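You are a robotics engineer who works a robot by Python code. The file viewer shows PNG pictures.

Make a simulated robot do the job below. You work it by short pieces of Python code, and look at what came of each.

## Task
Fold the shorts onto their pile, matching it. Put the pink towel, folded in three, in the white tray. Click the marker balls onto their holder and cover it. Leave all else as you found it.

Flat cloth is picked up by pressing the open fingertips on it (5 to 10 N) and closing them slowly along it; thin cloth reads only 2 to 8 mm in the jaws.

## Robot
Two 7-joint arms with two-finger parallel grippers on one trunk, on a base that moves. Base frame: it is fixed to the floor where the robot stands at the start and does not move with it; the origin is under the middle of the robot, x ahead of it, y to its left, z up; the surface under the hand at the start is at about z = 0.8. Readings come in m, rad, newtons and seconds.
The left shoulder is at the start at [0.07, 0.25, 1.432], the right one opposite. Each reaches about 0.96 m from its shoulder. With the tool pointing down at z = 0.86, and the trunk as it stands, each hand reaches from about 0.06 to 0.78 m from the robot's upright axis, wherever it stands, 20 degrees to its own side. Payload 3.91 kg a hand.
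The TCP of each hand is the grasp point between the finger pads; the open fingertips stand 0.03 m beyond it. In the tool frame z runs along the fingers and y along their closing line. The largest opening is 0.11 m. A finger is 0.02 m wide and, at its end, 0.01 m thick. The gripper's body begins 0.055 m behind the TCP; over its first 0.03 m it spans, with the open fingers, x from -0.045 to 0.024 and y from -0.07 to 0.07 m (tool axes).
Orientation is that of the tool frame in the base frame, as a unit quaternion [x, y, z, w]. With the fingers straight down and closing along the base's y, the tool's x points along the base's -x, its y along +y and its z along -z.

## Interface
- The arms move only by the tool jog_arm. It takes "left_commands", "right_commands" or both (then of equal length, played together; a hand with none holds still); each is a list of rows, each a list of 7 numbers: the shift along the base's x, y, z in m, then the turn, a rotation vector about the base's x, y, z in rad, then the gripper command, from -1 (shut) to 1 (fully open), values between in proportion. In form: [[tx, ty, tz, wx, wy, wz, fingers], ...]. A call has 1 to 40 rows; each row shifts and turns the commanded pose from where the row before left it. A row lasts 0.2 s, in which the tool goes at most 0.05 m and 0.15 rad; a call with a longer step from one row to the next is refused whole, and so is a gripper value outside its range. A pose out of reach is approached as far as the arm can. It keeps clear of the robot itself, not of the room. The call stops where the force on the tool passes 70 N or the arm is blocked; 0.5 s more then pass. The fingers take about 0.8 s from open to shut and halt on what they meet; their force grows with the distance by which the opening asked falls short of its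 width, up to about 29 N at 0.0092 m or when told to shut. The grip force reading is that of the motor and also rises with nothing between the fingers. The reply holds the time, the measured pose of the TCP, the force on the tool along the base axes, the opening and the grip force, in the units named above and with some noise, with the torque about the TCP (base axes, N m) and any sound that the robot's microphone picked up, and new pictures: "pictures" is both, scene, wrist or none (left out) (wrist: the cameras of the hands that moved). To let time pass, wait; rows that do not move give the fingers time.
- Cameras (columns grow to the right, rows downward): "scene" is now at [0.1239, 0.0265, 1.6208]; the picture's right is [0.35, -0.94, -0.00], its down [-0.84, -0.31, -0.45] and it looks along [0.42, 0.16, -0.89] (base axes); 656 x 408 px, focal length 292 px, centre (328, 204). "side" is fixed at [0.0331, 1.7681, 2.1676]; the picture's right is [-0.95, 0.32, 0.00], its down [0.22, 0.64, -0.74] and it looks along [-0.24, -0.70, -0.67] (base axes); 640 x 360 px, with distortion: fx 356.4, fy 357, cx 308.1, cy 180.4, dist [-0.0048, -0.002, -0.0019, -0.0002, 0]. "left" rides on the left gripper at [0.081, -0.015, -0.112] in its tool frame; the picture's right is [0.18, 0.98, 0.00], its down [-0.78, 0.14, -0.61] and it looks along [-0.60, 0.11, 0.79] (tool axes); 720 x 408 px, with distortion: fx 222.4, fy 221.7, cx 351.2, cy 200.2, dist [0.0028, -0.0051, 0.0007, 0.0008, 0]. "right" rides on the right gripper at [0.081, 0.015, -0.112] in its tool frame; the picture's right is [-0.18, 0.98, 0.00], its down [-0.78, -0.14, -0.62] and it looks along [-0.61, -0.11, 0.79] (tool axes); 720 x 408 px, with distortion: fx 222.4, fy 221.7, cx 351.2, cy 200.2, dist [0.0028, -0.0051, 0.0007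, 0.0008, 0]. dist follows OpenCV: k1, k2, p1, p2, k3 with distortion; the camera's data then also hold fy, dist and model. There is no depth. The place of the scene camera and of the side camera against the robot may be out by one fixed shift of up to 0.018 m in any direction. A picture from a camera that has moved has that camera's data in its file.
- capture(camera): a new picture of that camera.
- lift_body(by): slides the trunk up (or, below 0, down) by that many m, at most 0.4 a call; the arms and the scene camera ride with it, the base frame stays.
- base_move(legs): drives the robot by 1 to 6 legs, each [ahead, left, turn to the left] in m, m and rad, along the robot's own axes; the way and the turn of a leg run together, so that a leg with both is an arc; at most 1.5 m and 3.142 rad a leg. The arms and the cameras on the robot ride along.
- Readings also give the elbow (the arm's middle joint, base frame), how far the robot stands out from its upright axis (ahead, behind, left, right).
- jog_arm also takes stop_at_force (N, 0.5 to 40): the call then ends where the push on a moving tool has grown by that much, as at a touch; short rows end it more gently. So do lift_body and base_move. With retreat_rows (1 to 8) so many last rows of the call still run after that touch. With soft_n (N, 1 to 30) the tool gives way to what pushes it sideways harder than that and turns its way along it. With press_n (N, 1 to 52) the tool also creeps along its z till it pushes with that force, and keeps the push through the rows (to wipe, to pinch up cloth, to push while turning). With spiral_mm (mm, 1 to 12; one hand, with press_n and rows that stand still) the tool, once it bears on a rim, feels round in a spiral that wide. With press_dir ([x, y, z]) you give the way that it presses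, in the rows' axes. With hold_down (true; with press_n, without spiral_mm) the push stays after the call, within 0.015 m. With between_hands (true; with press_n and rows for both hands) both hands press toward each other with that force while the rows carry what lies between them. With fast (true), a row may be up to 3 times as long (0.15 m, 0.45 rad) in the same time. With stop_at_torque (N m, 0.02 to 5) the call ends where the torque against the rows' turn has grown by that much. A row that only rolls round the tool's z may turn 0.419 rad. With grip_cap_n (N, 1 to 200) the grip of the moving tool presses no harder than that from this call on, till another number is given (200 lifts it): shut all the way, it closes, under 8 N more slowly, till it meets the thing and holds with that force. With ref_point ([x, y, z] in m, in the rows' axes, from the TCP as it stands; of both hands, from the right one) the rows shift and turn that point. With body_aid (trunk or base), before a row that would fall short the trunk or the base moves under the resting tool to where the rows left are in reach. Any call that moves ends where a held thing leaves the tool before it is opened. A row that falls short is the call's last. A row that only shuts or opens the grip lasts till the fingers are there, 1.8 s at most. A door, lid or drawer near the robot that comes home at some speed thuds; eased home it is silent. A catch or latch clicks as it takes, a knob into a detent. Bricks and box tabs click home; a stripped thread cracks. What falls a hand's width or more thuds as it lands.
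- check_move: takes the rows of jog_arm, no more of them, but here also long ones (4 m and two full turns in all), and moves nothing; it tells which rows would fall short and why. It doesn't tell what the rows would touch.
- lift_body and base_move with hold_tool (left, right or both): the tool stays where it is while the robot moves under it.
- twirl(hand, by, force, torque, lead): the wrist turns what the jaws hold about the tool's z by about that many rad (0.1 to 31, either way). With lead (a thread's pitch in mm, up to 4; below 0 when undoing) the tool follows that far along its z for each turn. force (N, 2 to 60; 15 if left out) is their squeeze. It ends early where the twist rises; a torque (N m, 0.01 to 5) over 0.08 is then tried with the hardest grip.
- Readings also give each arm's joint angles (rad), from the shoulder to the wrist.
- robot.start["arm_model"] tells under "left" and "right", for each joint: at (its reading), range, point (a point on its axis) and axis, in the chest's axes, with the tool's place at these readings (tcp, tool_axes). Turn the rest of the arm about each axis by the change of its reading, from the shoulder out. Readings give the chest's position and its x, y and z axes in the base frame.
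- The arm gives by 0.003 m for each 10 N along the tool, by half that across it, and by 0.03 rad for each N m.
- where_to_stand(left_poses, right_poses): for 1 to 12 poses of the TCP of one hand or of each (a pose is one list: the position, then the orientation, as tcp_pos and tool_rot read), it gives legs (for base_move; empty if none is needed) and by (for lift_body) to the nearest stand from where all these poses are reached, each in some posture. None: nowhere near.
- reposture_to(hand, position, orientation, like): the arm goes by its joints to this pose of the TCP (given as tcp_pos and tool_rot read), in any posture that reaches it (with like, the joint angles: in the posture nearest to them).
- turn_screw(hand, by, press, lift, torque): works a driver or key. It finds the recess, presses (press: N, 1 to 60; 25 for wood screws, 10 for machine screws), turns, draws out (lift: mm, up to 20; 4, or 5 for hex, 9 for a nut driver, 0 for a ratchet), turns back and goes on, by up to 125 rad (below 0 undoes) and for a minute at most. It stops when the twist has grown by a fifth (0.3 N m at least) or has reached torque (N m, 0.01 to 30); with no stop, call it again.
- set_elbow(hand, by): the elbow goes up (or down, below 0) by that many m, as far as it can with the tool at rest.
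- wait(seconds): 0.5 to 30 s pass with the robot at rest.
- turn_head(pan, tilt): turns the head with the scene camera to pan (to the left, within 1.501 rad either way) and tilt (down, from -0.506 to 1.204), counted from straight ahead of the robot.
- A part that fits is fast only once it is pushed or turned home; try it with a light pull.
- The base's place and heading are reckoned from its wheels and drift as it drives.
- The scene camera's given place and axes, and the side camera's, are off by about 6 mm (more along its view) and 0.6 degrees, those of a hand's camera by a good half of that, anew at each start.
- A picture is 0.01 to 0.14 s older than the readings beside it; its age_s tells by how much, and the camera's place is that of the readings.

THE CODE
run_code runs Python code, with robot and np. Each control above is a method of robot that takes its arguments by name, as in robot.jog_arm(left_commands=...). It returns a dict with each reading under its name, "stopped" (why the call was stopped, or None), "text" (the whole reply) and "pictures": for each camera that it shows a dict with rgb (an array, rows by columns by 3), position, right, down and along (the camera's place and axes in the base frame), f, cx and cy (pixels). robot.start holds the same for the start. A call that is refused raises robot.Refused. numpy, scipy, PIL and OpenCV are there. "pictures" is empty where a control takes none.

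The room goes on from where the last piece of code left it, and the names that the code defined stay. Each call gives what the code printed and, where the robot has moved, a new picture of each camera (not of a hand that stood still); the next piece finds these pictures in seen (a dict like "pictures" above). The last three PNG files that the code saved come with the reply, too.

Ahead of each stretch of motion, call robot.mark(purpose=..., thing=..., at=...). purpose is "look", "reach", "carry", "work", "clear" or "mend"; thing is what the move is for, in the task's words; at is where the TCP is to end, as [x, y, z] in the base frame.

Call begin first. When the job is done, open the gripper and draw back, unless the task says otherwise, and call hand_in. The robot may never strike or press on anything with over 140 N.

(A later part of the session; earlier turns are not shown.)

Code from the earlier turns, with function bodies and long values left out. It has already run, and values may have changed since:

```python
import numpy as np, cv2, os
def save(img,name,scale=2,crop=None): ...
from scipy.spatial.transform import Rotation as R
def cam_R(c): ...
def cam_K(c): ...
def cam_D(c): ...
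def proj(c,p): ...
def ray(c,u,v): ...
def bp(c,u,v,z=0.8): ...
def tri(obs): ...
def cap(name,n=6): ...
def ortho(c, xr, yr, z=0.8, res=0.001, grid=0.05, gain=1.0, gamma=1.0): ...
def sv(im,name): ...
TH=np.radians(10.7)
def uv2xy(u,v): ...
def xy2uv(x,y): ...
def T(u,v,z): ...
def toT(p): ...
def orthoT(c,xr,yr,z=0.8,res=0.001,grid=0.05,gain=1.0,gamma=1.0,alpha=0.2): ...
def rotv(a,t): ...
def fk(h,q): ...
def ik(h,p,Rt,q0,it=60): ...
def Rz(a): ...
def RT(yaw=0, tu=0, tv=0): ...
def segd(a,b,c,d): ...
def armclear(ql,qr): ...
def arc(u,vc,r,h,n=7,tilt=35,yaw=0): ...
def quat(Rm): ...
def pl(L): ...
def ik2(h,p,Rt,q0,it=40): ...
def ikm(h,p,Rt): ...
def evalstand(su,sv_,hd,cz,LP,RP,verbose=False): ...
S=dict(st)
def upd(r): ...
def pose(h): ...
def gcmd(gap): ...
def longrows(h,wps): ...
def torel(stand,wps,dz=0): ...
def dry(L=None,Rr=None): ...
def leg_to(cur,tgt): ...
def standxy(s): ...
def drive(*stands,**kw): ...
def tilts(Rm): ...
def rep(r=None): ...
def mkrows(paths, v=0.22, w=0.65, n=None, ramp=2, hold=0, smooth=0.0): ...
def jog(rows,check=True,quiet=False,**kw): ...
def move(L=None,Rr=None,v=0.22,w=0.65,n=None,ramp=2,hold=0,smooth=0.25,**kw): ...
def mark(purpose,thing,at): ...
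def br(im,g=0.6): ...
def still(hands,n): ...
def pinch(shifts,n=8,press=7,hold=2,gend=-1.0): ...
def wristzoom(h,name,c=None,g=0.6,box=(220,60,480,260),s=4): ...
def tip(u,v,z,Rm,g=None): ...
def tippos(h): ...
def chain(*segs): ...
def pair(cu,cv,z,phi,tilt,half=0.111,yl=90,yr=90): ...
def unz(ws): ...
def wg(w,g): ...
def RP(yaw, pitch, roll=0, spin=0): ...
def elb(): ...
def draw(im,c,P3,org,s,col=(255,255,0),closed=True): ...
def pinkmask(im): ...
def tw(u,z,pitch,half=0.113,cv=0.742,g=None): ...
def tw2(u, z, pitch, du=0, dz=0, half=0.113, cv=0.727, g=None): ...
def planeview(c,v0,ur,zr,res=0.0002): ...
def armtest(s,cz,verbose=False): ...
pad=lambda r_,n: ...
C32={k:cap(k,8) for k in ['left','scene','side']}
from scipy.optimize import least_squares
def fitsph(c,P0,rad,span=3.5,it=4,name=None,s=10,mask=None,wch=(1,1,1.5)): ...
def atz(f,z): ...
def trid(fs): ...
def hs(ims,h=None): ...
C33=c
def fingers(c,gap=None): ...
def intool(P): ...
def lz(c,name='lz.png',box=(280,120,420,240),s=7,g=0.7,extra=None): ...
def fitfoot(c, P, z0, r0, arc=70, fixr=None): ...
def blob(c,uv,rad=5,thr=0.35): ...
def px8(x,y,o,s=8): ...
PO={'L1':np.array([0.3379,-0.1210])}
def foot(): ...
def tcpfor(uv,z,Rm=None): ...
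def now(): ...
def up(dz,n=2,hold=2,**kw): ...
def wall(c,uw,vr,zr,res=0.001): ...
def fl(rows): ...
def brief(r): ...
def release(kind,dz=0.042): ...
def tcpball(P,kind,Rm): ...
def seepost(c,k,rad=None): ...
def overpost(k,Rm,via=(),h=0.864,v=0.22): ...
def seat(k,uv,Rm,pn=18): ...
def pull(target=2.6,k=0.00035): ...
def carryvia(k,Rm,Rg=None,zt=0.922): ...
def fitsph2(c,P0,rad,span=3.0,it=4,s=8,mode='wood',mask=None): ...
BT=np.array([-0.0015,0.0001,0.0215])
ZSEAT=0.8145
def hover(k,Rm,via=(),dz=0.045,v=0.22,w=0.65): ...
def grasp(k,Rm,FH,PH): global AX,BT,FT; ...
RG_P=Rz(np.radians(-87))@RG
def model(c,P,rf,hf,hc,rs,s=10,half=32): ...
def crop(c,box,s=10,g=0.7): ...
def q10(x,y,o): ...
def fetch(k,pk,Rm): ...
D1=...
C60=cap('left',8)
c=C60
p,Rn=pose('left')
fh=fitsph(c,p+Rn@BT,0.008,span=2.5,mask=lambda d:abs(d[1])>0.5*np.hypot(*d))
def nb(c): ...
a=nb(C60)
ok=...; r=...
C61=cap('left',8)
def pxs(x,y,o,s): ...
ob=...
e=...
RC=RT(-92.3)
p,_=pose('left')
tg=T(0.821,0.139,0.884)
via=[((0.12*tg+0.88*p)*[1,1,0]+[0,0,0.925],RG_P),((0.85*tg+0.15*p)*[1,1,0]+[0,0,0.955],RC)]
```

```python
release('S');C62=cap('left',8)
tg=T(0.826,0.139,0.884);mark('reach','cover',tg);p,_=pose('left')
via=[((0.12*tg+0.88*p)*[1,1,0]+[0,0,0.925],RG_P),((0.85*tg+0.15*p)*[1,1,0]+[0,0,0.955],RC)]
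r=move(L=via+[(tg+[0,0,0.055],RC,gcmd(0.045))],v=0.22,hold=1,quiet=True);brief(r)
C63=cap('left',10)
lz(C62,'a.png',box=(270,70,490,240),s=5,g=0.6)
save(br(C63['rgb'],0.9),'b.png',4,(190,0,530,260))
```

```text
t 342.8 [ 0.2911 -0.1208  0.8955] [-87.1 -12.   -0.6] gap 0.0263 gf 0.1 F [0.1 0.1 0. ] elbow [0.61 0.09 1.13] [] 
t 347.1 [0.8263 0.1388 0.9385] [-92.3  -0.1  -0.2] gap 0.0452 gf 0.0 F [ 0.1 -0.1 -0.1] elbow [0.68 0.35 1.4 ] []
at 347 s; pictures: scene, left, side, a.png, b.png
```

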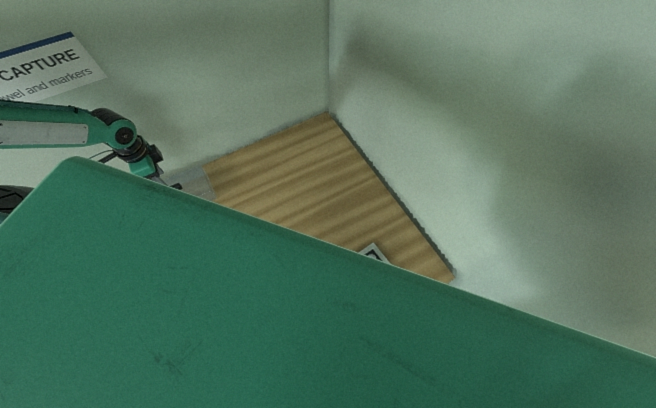

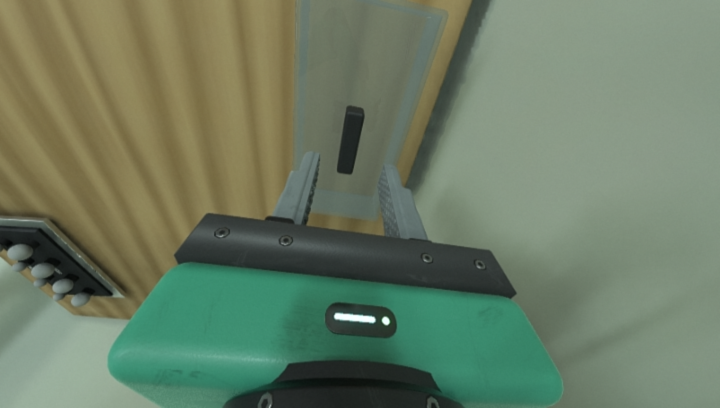

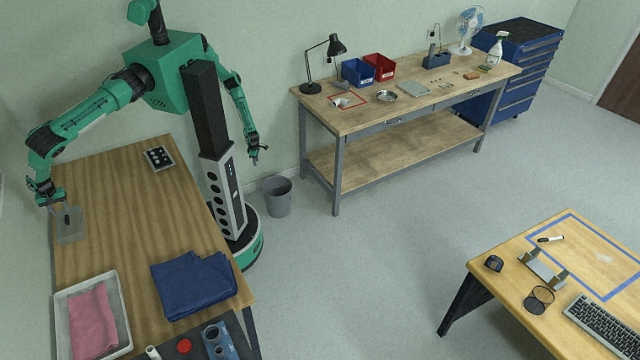

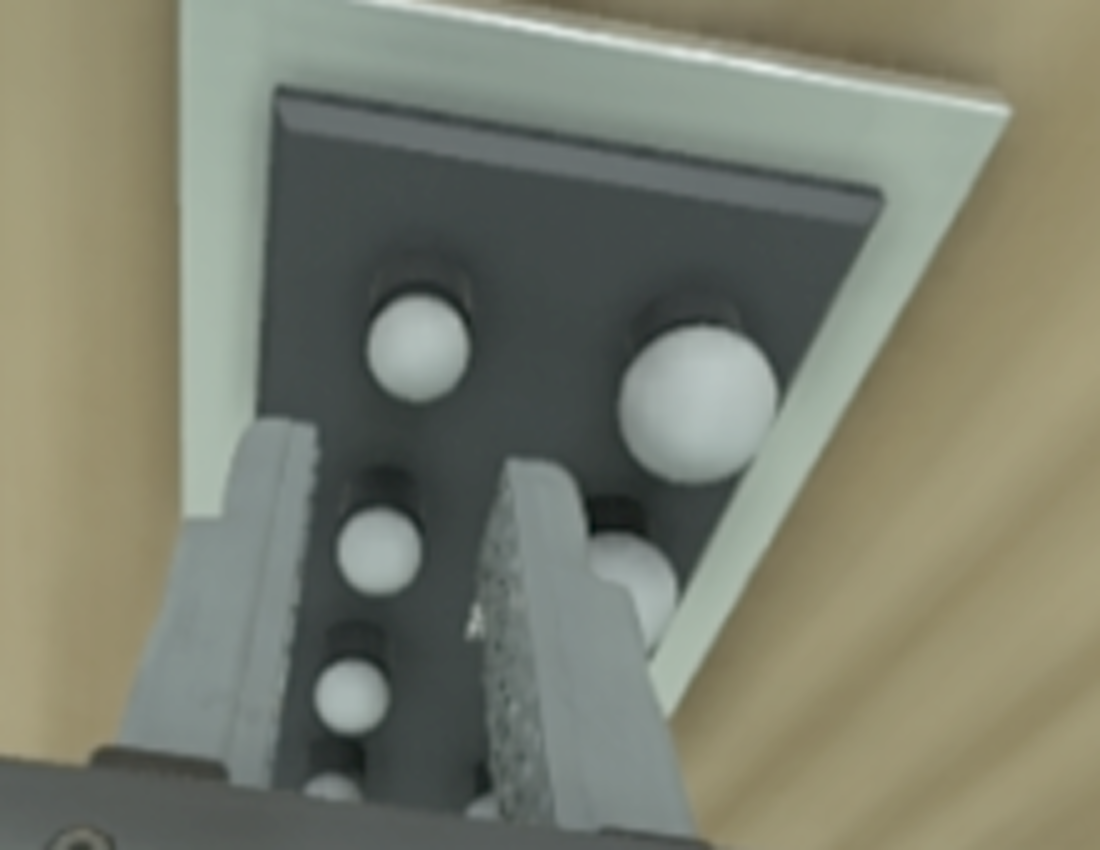

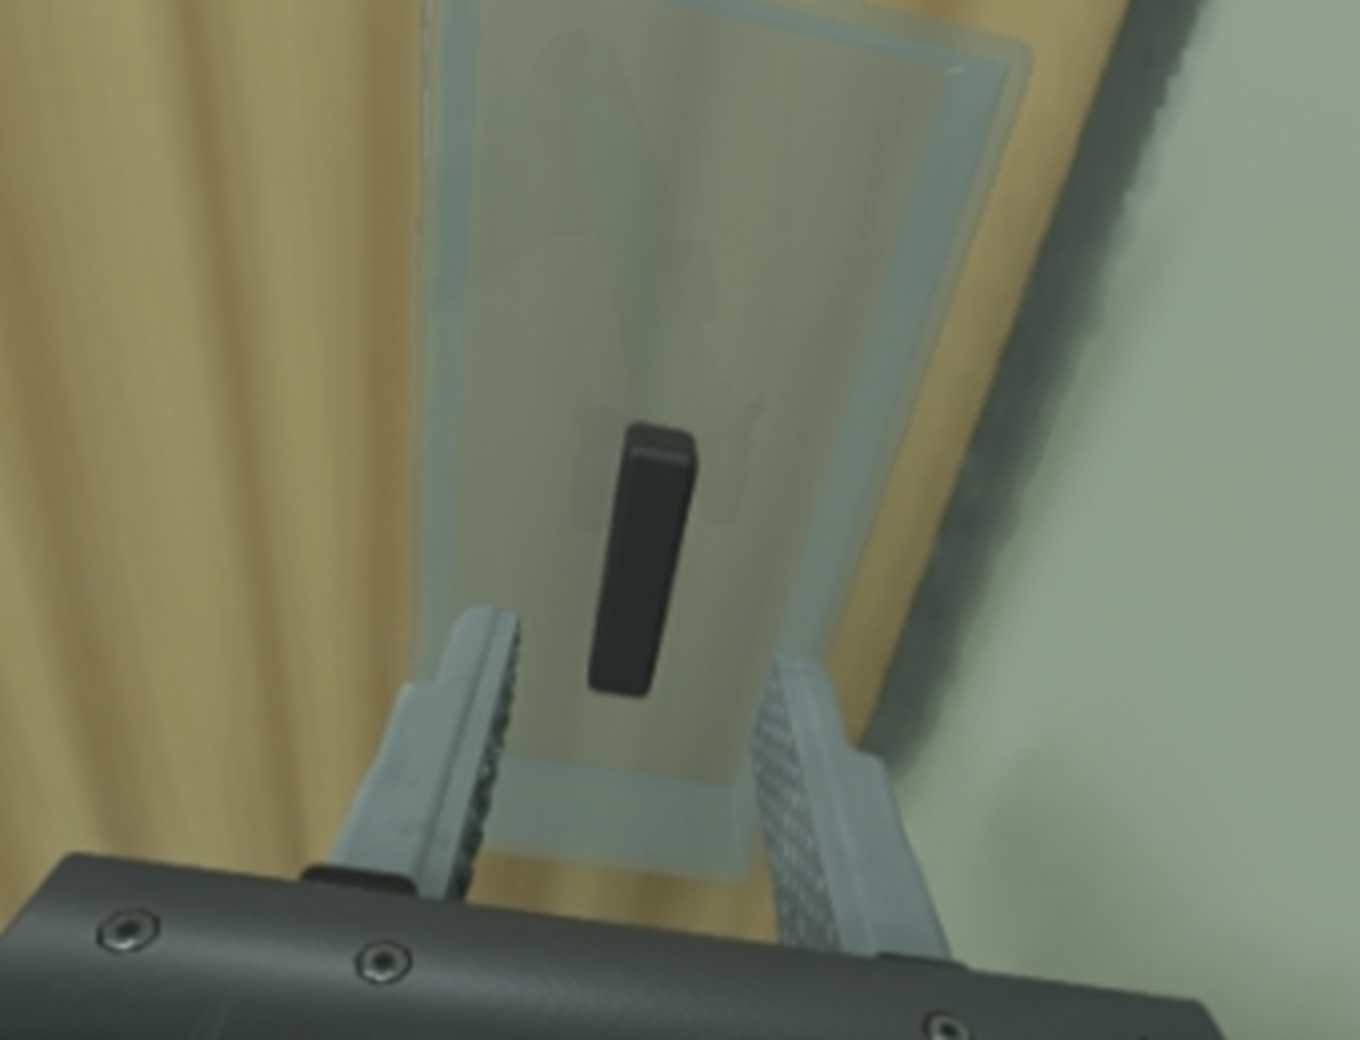

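```python
for k in('S1','S2','S3'):
    f=fitsph(C62,T(*PO[k],0.8306),0.008,span=3);P=atz(f,0.8306);print(k,toT(P).round(4),round(2*np.linalg.norm(P-f['pos'])*np.sin(f['a']),4))
o63=(190,0)
# corner keys: (side along u, side along v, level)
OB=[(C63,('t',1,1),pxs(1034,44,o63,4)),(C63,('t',1,-1),pxs(750,884,o63,4)),
    (C63,('ht',-1,1),pxs(624,448,o63,4)),(C63,('ht',1,1),pxs(700,458,o63,4)),(C63,('ht',-1,-1),pxs(586,691,o63,4)),(C63,('ht',1,-1),pxs(648,700,o63,4)),
    (C63,('hb',-1,1),pxs(628,420,o63,4)),(C63,('hb',1,1),pxs(695,430,o63,4)),
    (C32['left'],('b',-1,-1),pxs(103,556,(440,0),6)),(C33,('b',-1,-1),pxs(100,657,(480,0),5)),
    (C32['left'],('t',1,-1),pxs(628,742,(440,0),6)),(C33,('t',1,-1),pxs(812,945,(480,0),5)),
    (C32['left'],('t',-1,-1),pxs(185,610,(440,0),6)),(C33,('t',-1,-1),pxs(272,785,(480,0),5)),
    (C32['left'],('hb',-1,-1),pxs(665,245,(440,0),6)),(C33,('hb',-1,-1),pxs(1082,328,(480,0),5)),(C32['left'],('ht',1,-1),pxs(803,283,(440,0),6))]
def cpt(x,key):
    u,v,yw,a,b,zb,zt,ha,hb,zh=x;lv,su,sv_=key
    hw,hl,z={'t':(a,b,zt),'b':(a,b,zb),'ht':(ha,hb,zh),'hb':(ha,hb,zt)}[lv]
    return T(u,v,z)+Rz(TH+yw)@[su*hw,sv_*hl,0]
x0=[0.826,0.139,-0.04,0.053,0.104,0.795,0.847,0.007,0.03,0.864]
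s=least_squares(lambda x:np.concatenate([proj(c_,cpt(x,k))[0]-q for c_,k,q in OB]),x0,x_scale=0.001,loss='soft_l1',f_scale=0.7)
XC=s.x;print(XC.round(4),np.degrees(XC[2]));print(s.fun.reshape(-1,2).round(1).tolist())
def cover_lines(x):
    sq=[(1,1),(1,-1),(-1,-1),(-1,1)]
    return [np.array([cpt(x,(lv,*q)) for q in sq]) for lv in('t','b','ht','hb')]
lz(C63,'b.png',box=(250,0,470,240),s=5,g=0.9,extra=cover_lines(XC));
```

```text
S1 [ 0.2924 -0.1256  0.8306] 0.0163
S2 [ 0.2959 -0.1735  0.8306] 0.0162
S3 [ 0.2993 -0.2213  0.8306] 0.0161
[ 0.8257  0.1377 -0.0404  0.0526  0.1032  0.7977  0.8464  0.0073  0.029
  0.8656] -2.314769424619864
[[0.6, 0.6], [-1.0, 0.8], [0.7, -0.7], [-0.5, 0.1], [0.3, -0.2], [-0.3, -0.2], [0.1, -0.3], [-0.3, 0.3], [-0.7, 0.1], [-0.2, 0.7], [0.0, -0.6], [0.5, 0.2], [0.5, 0.4], [0.8, 0.3], [-1.7, -0.0], [-3.9, -0.5], [1.0, -0.8]]
at 347 s; pictures: b.png
```

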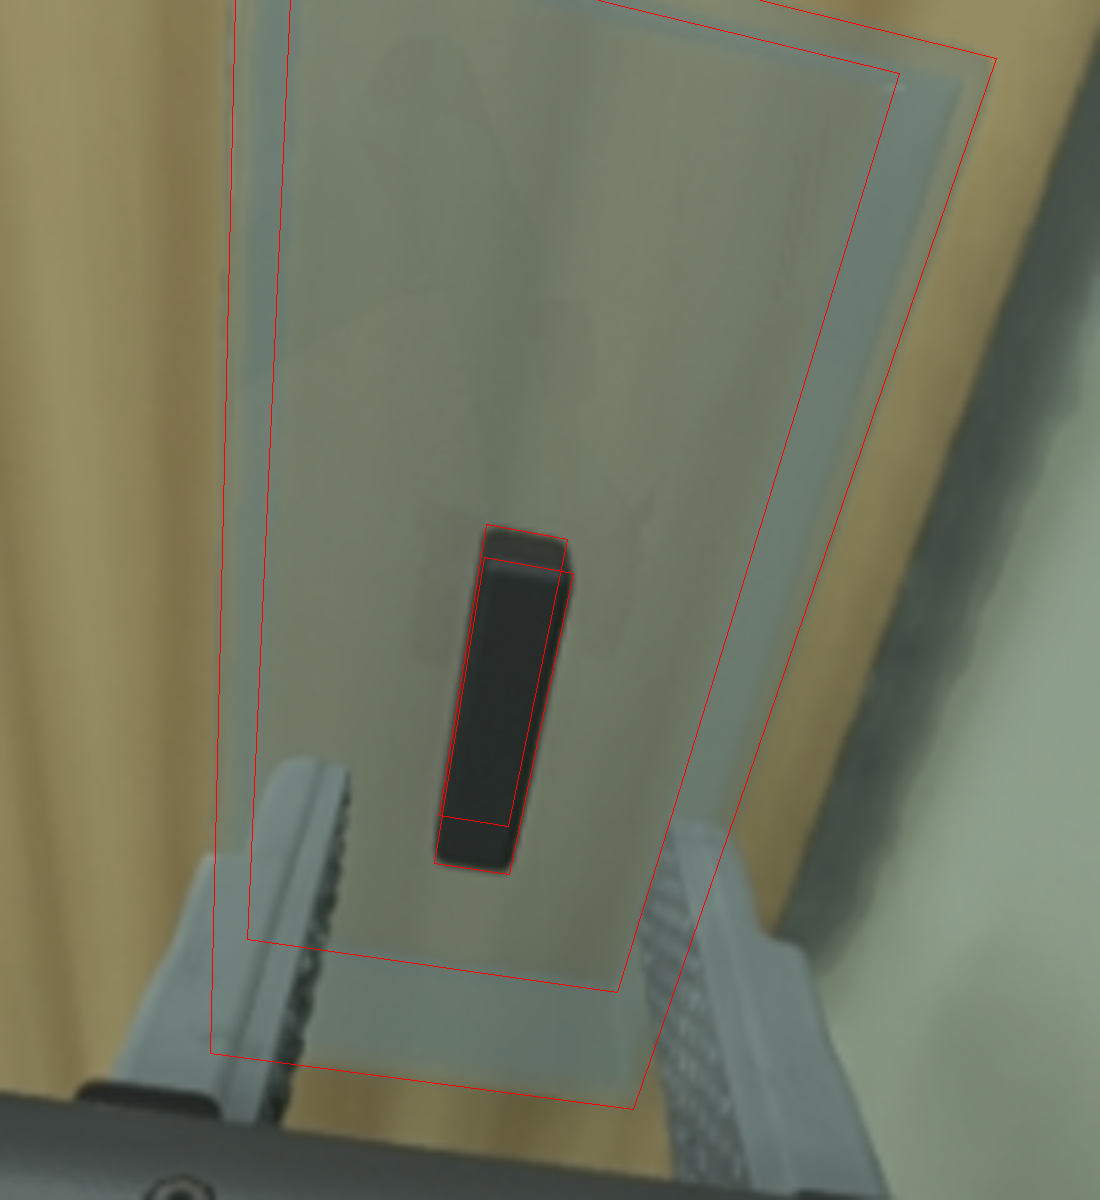

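```python
RC=RT(-90+np.degrees(XC[2]));tg=T(XC[0],XC[1],0.882)
r=move(L=[(tg+[0,0,0.028],RC,gcmd(0.042)),(tg+[0,0,0.003],RC,gcmd(0.028))],v=0.08,hold=1,quiet=True);brief(r)
C64=cap('left',10)
lz(C64,'b.png',box=(250,20,500,260),s=5,g=0.9,extra=cover_lines(XC))
lz(C64,'a.png',box=(300,120,410,230),s=9,g=0.7,extra=cover_lines(XC)[2:]+fingers(C64));
```

```text
t 348.7 [0.8256 0.1378 0.8845] [-92.3   0.2  -0. ] gap 0.0281 gf 0.0 F [-0.1 -0.1  0.3] elbow [0.7  0.31 1.38] []
at 349 s; pictures: scene, left, side, b.png, a.png
```

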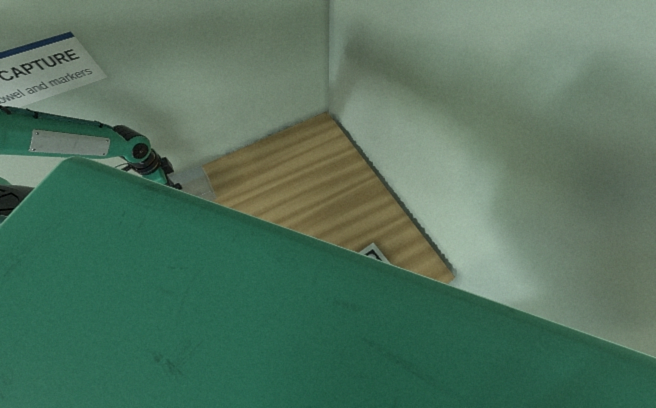

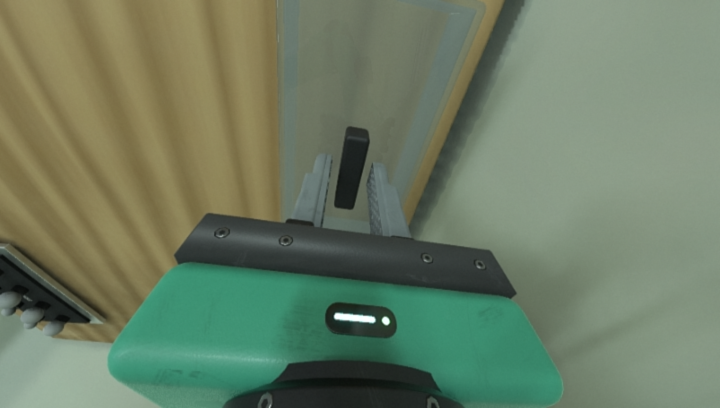

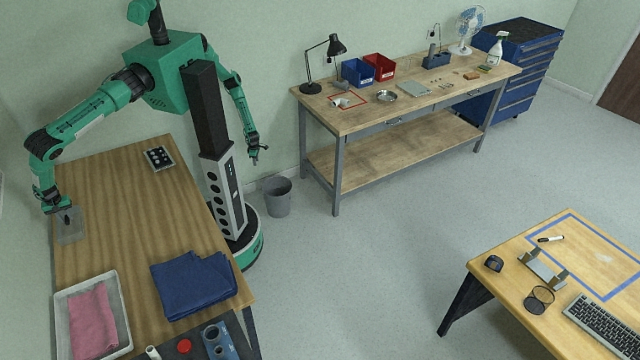

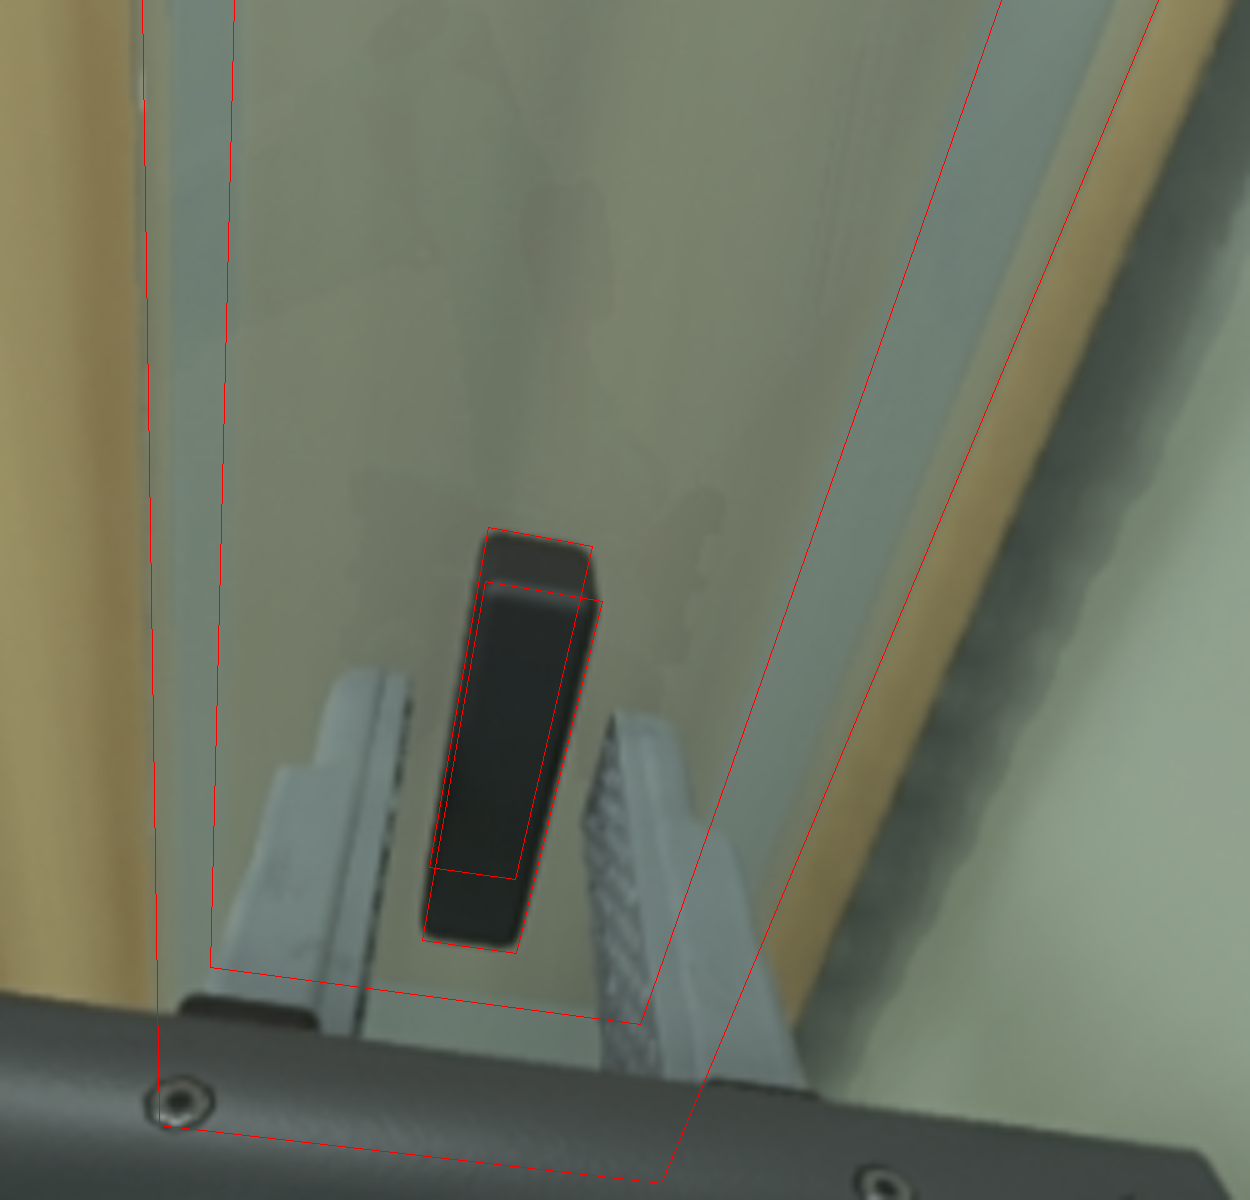

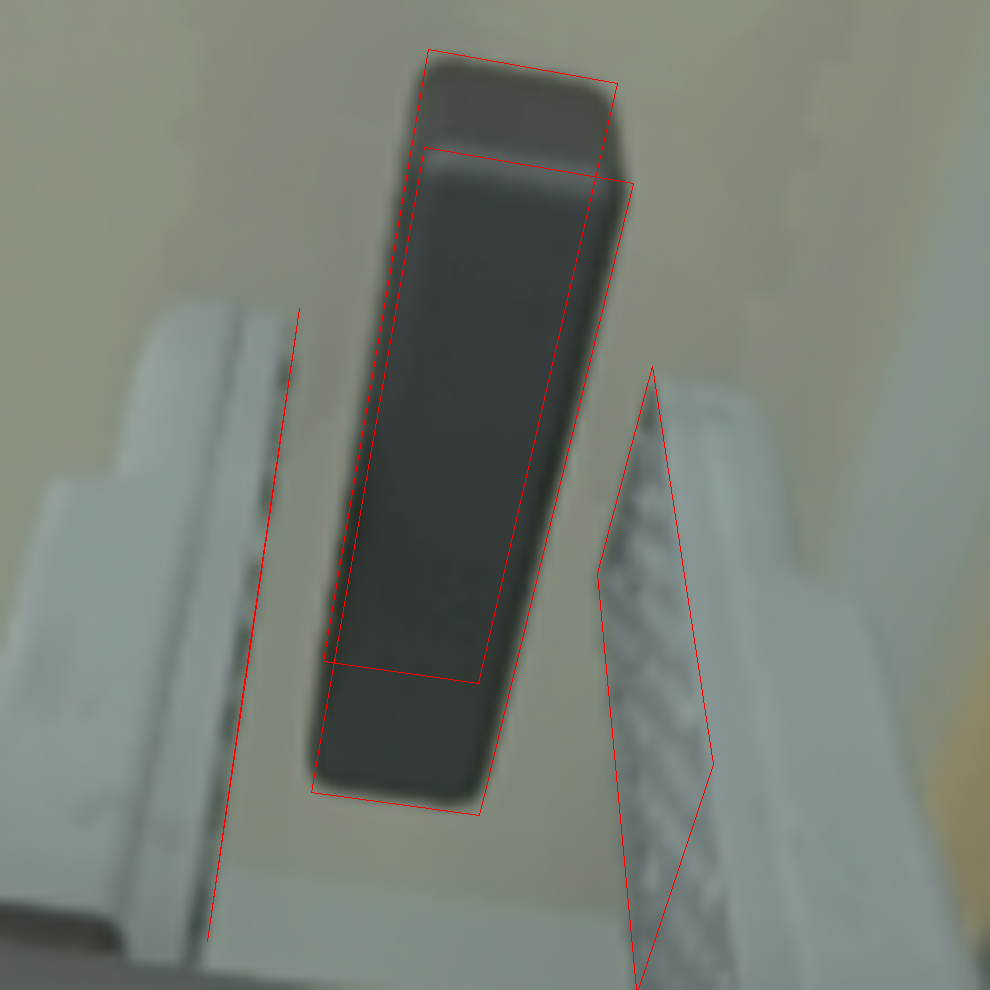

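```python
p,Rn=pose('left');d=T(XC[0]-0.0004,XC[1],0.881)-p
r=jog({'left':fl([[*(d/2),0,0,0,gcmd(0.024)],[*(d/2),0,0,0,gcmd(0.020)],[0,0,0,0,0,0,gcmd(0.017)],[0,0,0,0,0,0,-1],[0,0,0,0,0,0,-1]])},grip_cap_n=28,quiet=True);brief(r)
assert 0.010<S['left_finger_gap']<0.017
C65=cap('left',10);p,Rn=pose('left');PG,RGc=p.copy(),Rn.copy()
XG=XC.copy();XG[0]-=0.0004;XG[5]=0.7955
COV=[(L_-p)@Rn for L_ in cover_lines(XG)]      # cover outline in the tool frame
CB=Rn.T@(T(XG[0],XG[1],XG[5])-p);RCOV=Rn.T@Rz(TH+XG[2]);print('bottom centre in tool',CB.round(4))
def covnow():
    p,Rn=pose('left');return [p+L_@Rn.T for L_ in COV]
def covpose():
    p,Rn=pose('left');M=Rz(-TH)@Rn@RCOV;return toT(p+Rn@CB).round(4),np.degrees(R.from_matrix(M).as_rotvec()).round(2)
HC=np.array([0.3204,-0.1947]);HY=np.radians(4.6)
RH=Rz(TH+HY)@RCOV.T
def covat(z,hc=None,Rm=None):
    hc=HC if hc is None else hc;Rm=RH if Rm is None else Rm
    return T(hc[0],hc[1],z)-Rm@CB
lz(C65,'a.png',box=(250,20,500,260),s=4,g=0.9,extra=covnow())
mark('carry','cover',covat(0.806))
tg=covat(0.832)
r=move(L=[(p+[0,0,0.045]+0.015*(tg-p)*[1,1,0],RC),((0.25*tg+0.75*p)*[1,1,0]+[0,0,0.965],RC),((0.93*tg+0.07*p)*[1,1,0]+[0,0,0.975],RH),(covat(0.872),RH),(covat(0.858),RH)],v=0.18,hold=1,quiet=True);brief(r)
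print(covpose())
C66=cap('left',10)
lz(C66,'b.png',box=(240,0,500,250),s=5,g=0.7,extra=covnow());
```

```text
t 350.1 [0.8256 0.1374 0.8821] [-92.3   0.1   0.1] gap 0.0156 gf 29.7 F [0.3 0.4 0.2] elbow [0.7  0.31 1.38] [] 
bottom centre in tool [ 0.0002 -0.0002  0.0866]
t 355.3 [ 0.3203 -0.1953  0.9448] [-85.7   0.2  -0. ] gap 0.0156 gf 29.0 F [-0.2 -0.2 -2.2] elbow [ 0.64 -0.01  1.18] [] 
(array([ 0.3201, -0.1948,  0.8582]), array([ 0.08, -0.09,  4.29]))
at 355 s; pictures: scene, left, side, a.png, b.png
```

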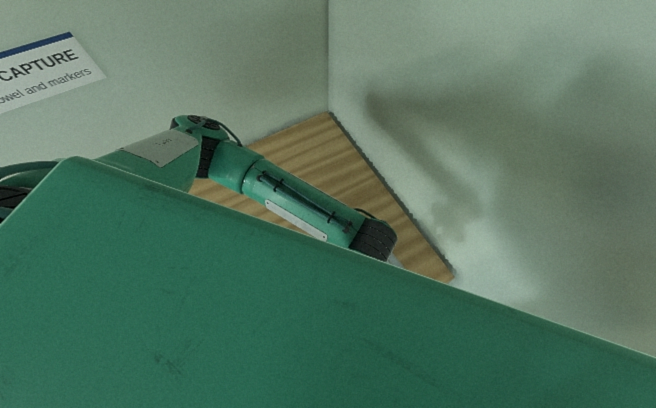

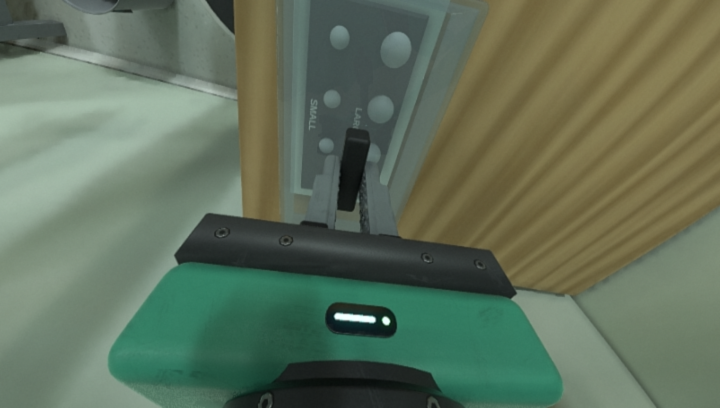

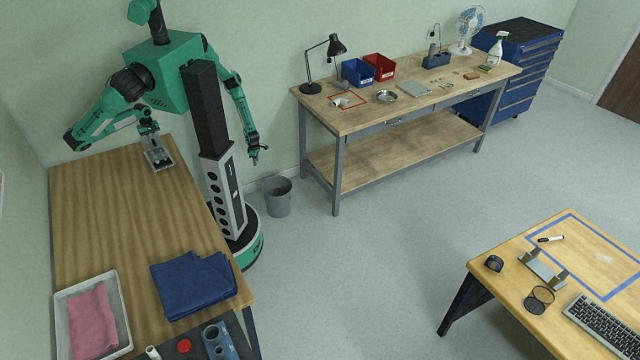

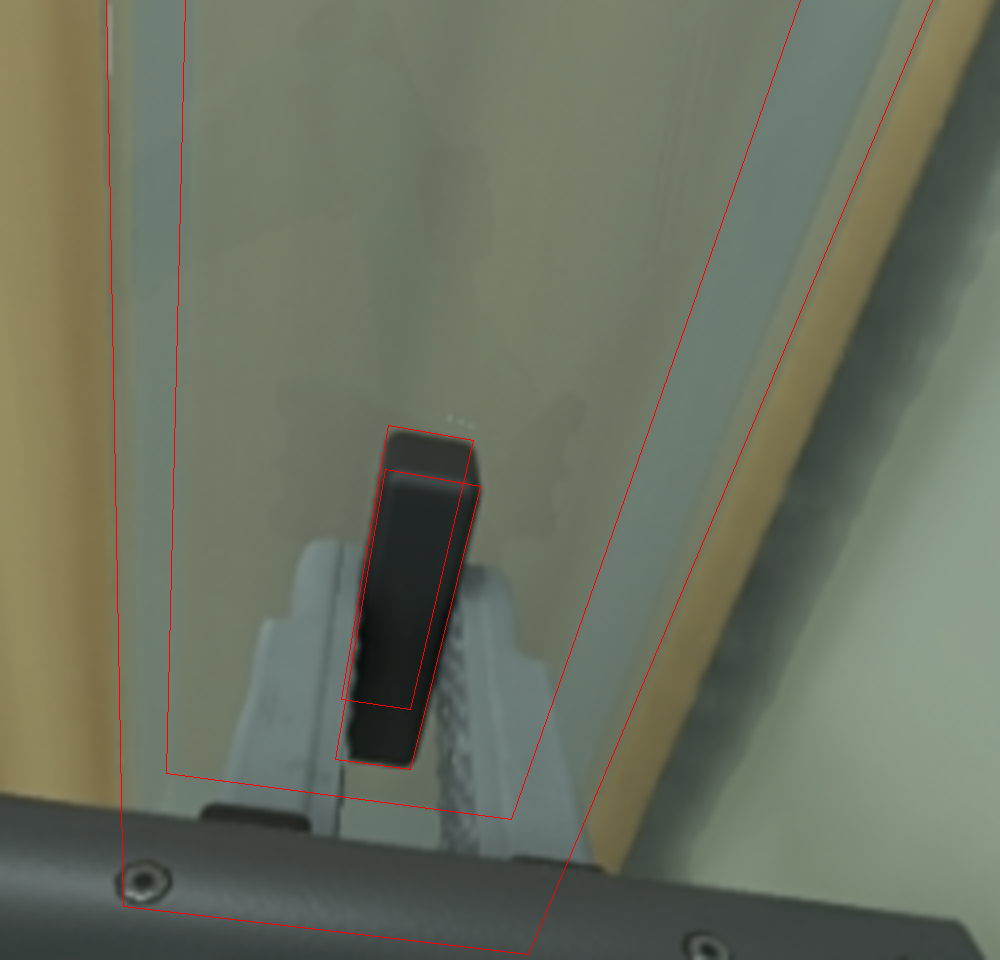

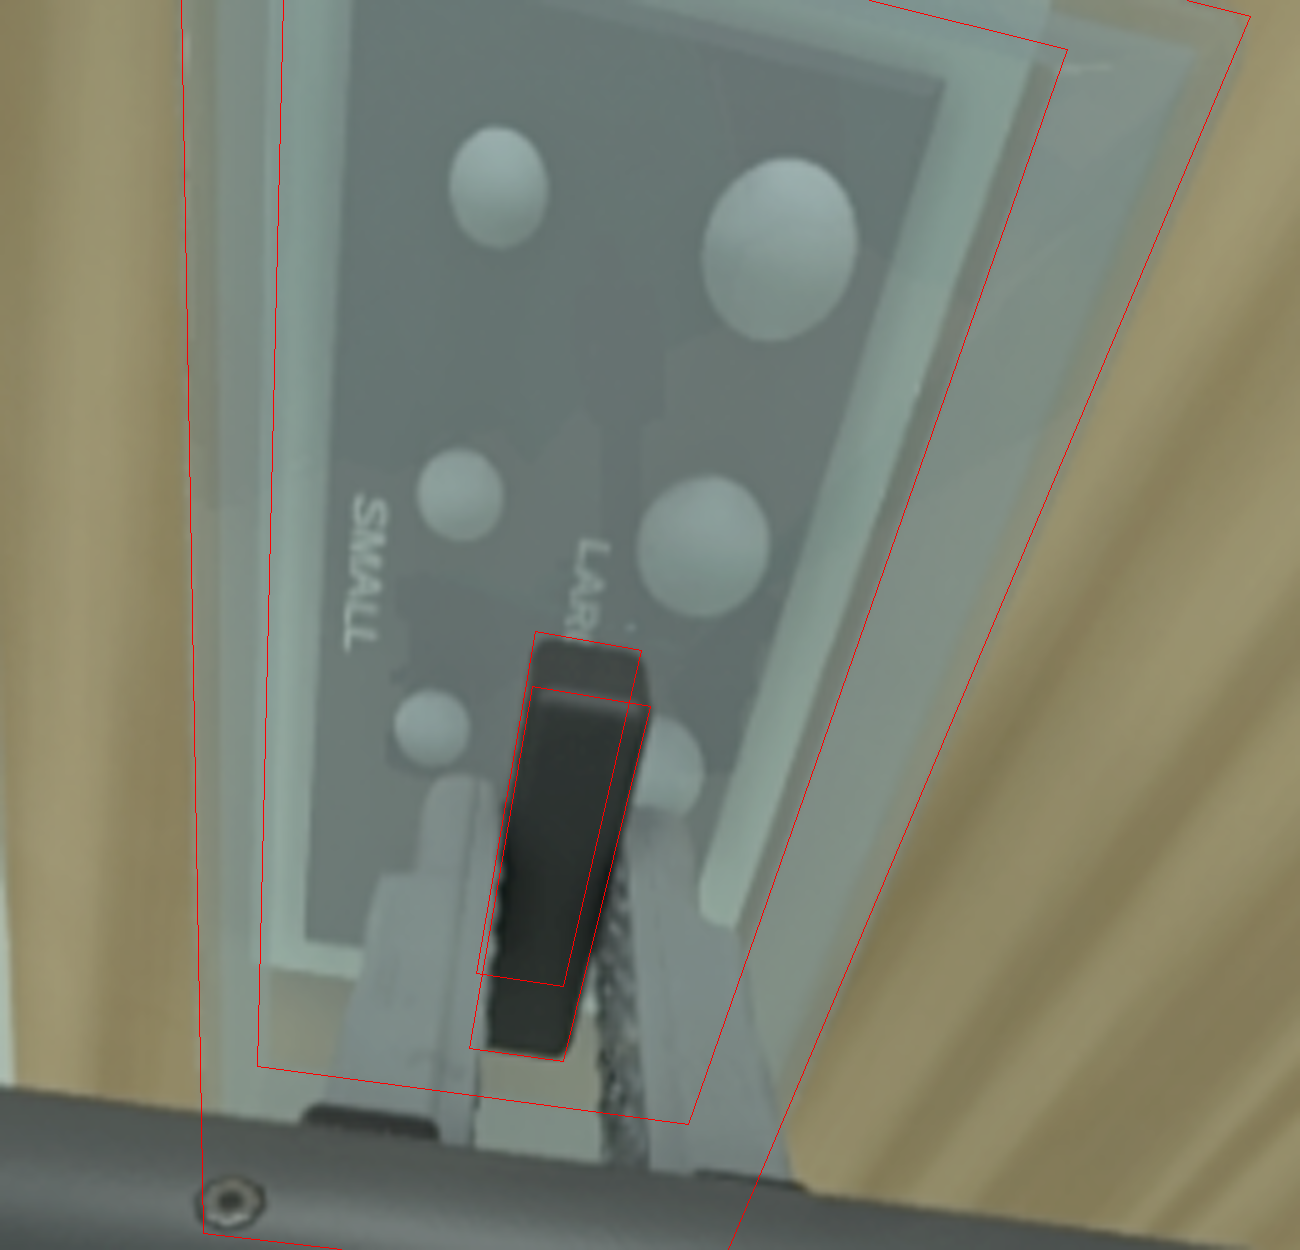

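```python
def ballxy(k): return np.array([0.024 if k[0]=='L' else -0.024,0.072-0.048*(int(k[1])-1),0.0206 if k[0]=='L' else 0.016])
def fitholder(c,keys,x0=None,fixz=None):
    x0=[HC[0],HC[1],0.8146,HY] if x0 is None else x0
    Pm=lambda x,k:T(x[0],x[1],x[2] if fixz is None else fixz)+Rz(TH+x[3])@ballxy(k)
    fs={k:fitsph(c,Pm(x0,k),0.0125 if k[0]=='L' else 0.008,span=3) for k in keys}
    s=least_squares(lambda x:np.concatenate([proj(c,Pm(x,k))[0]-f['uv'] for k,f in fs.items()]),x0,x_scale=0.001)
    print(s.x[:3].round(4),round(np.degrees(s.x[3]),2),'res',np.abs(s.fun).max().round(2),[round(f['mad'],2) for f in fs.values()]);return s.x
XH=fitholder(C66,['S1','S2','S3','L1','L2']);XH2=fitholder(C66,['S1','S2','S3','L1','L2'],fixz=0.8146)
def holder_lines(x):
    sq=np.array([(1,1),(1,-1),(-1,-1),(-1,1)])
    return [np.array([T(x[0],x[1],x[2]+dz)+Rz(TH+x[3])@[q[0]*a,q[1]*b,0] for q in sq]) for a,b,dz in((0.045,0.096,0),(0.0495,0.1005,-0.005),(0.0645,0.1155,-0.009))]
lz(C66,'b.png',box=(240,0,500,250),s=5,g=0.7,extra=holder_lines(XH))
x62=fitholder(C62,['S1','S2','S3','L1'])
lz(C62,'a.png',box=(270,50,500,240),s=5,g=0.6,extra=holder_lines(x62));
print(covpose())
```

```text
[ 0.3215 -0.194   0.8135] 4.34 res 0.51 [0.0, 0.02, 0.08, 0.0, 0.11]
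[ 0.3215 -0.1938  0.8566] 4.34 res 0.62 [0.0, 0.02, 0.08, 0.0, 0.11]
[ 0.3217 -0.1962  0.8138] 4.37 res 0.31 [0.0, 0.06, 0.05, 0.12]
(array([ 0.3201, -0.1948,  0.8582]), array([ 0.08, -0.09,  4.29]))
at 355 s; pictures: b.png, a.png
```

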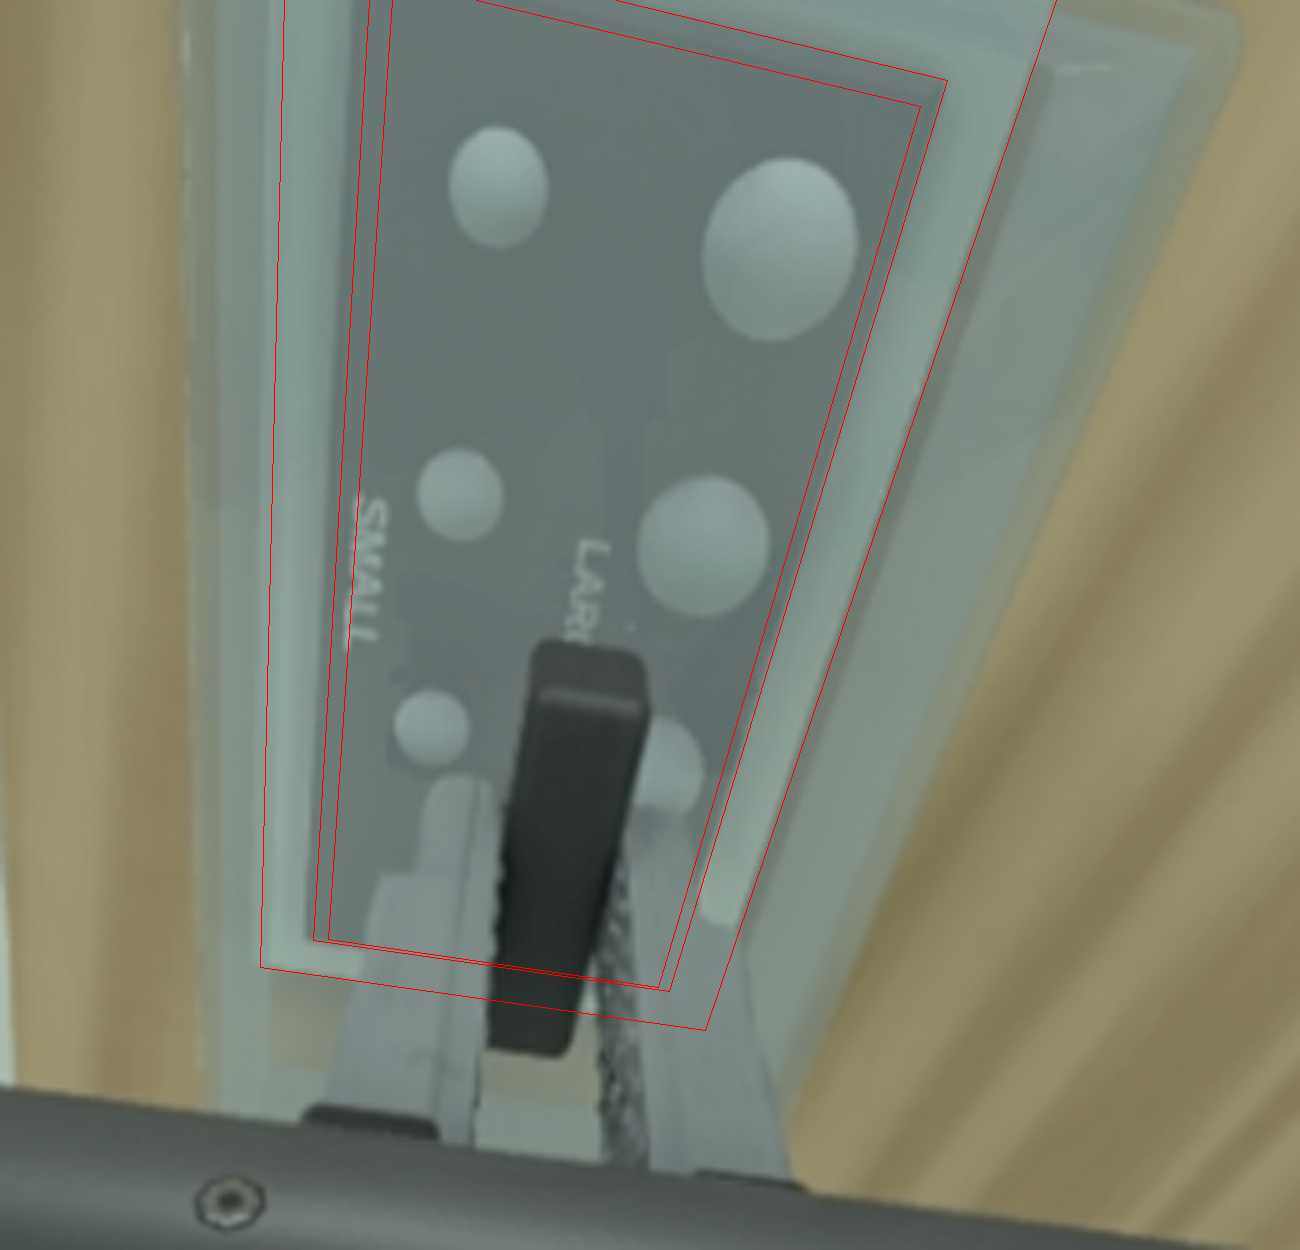

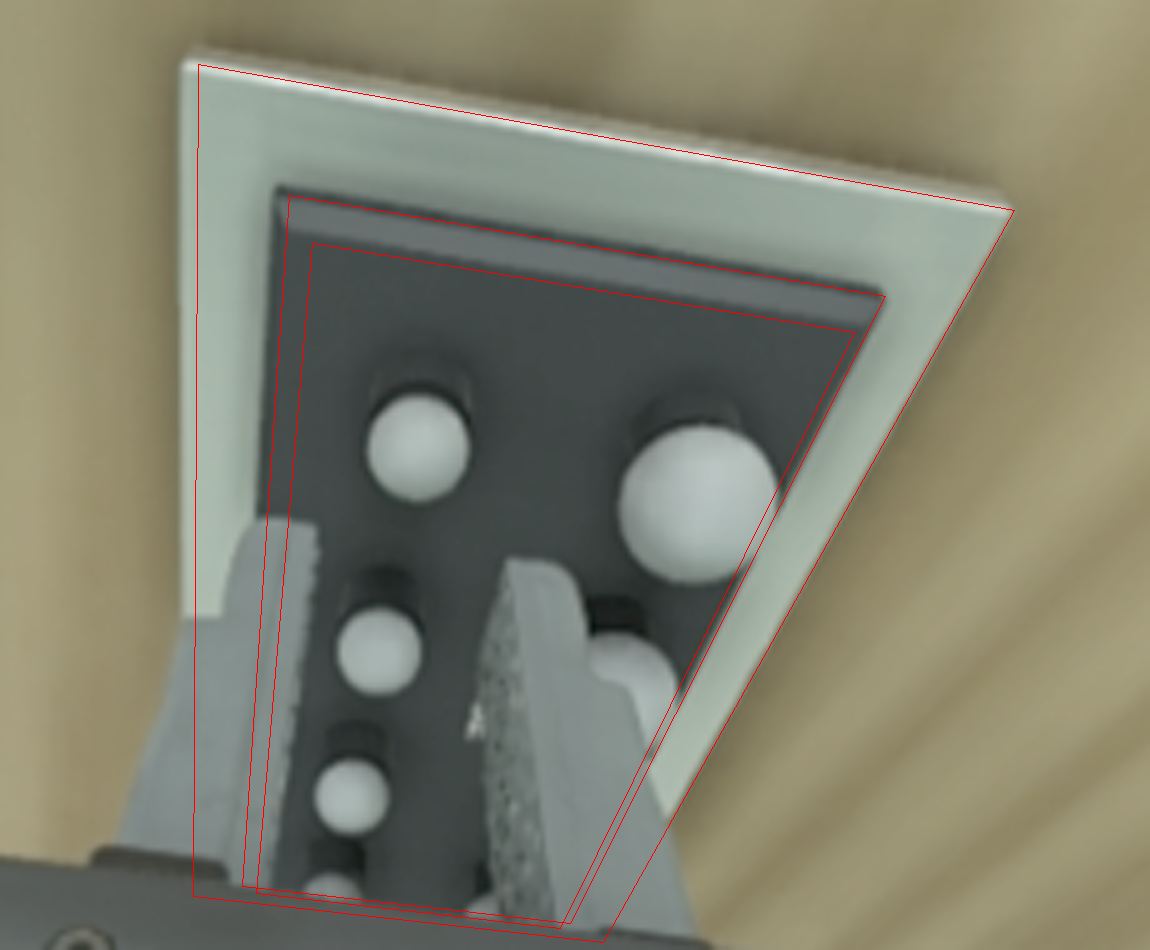

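```python
HC=np.array([0.3204,-0.1939]);HY=np.radians(4.36);RH=Rz(TH+HY)@RCOV.T
r=move(L=[(covat(0.821),RH)],v=0.07,ramp=1,hold=1,quiet=True);brief(r)
cp,rv=covpose();print(cp,rv)
e=T(*(HC-cp[:2]),0);assert np.linalg.norm(e)<0.0025
dz=cp[2]-0.801;n=8
r=jog({'left':fl([[e[0]*0.8,e[1]*0.8,-dz/n,0,0,0,-1]]+[[0,0,-dz/n,0,0,0,-1]]*(n-1))},stop_at_force=5,quiet=True);brief(r);print(covpose(),S['left_torque'])
C67=cap('left',10)
lz(C67,'b.png',box=(240,0,500,250),s=5,g=0.7);
```

```text
t 356.5 [ 0.3205 -0.1945  0.9073] [-85.7   0.2  -0. ] gap 0.0156 gf 28.8 F [-0.  -0.1 -2.1] elbow [0.63 0.   1.17] [] 
[ 0.3203 -0.1941  0.8207] [ 0.08 -0.09  4.29]
t 358.5 [ 0.3204 -0.1942  0.8928] [-85.7   0.3   0.1] gap 0.0156 gf 29.0 F [-0.6  0.2 -0.4] elbow [0.63 0.   1.16] ["stopped in row 8 (left hand): the force on the tool changed by as much as was asked; the commanded pose now lies on the row's line, as far along as the tool got"] stopped in row 8 (left hand): the force on the tool changed by as much as was asked; the commanded pose now lies on the row's line, as far along as the tool got
(array([ 0.32  , -0.1935,  0.8062]), array([0.25, 0.05, 4.29])) [0.15, 0.17, -0.09]
at 359 s; pictures: scene, left, side, b.png
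```

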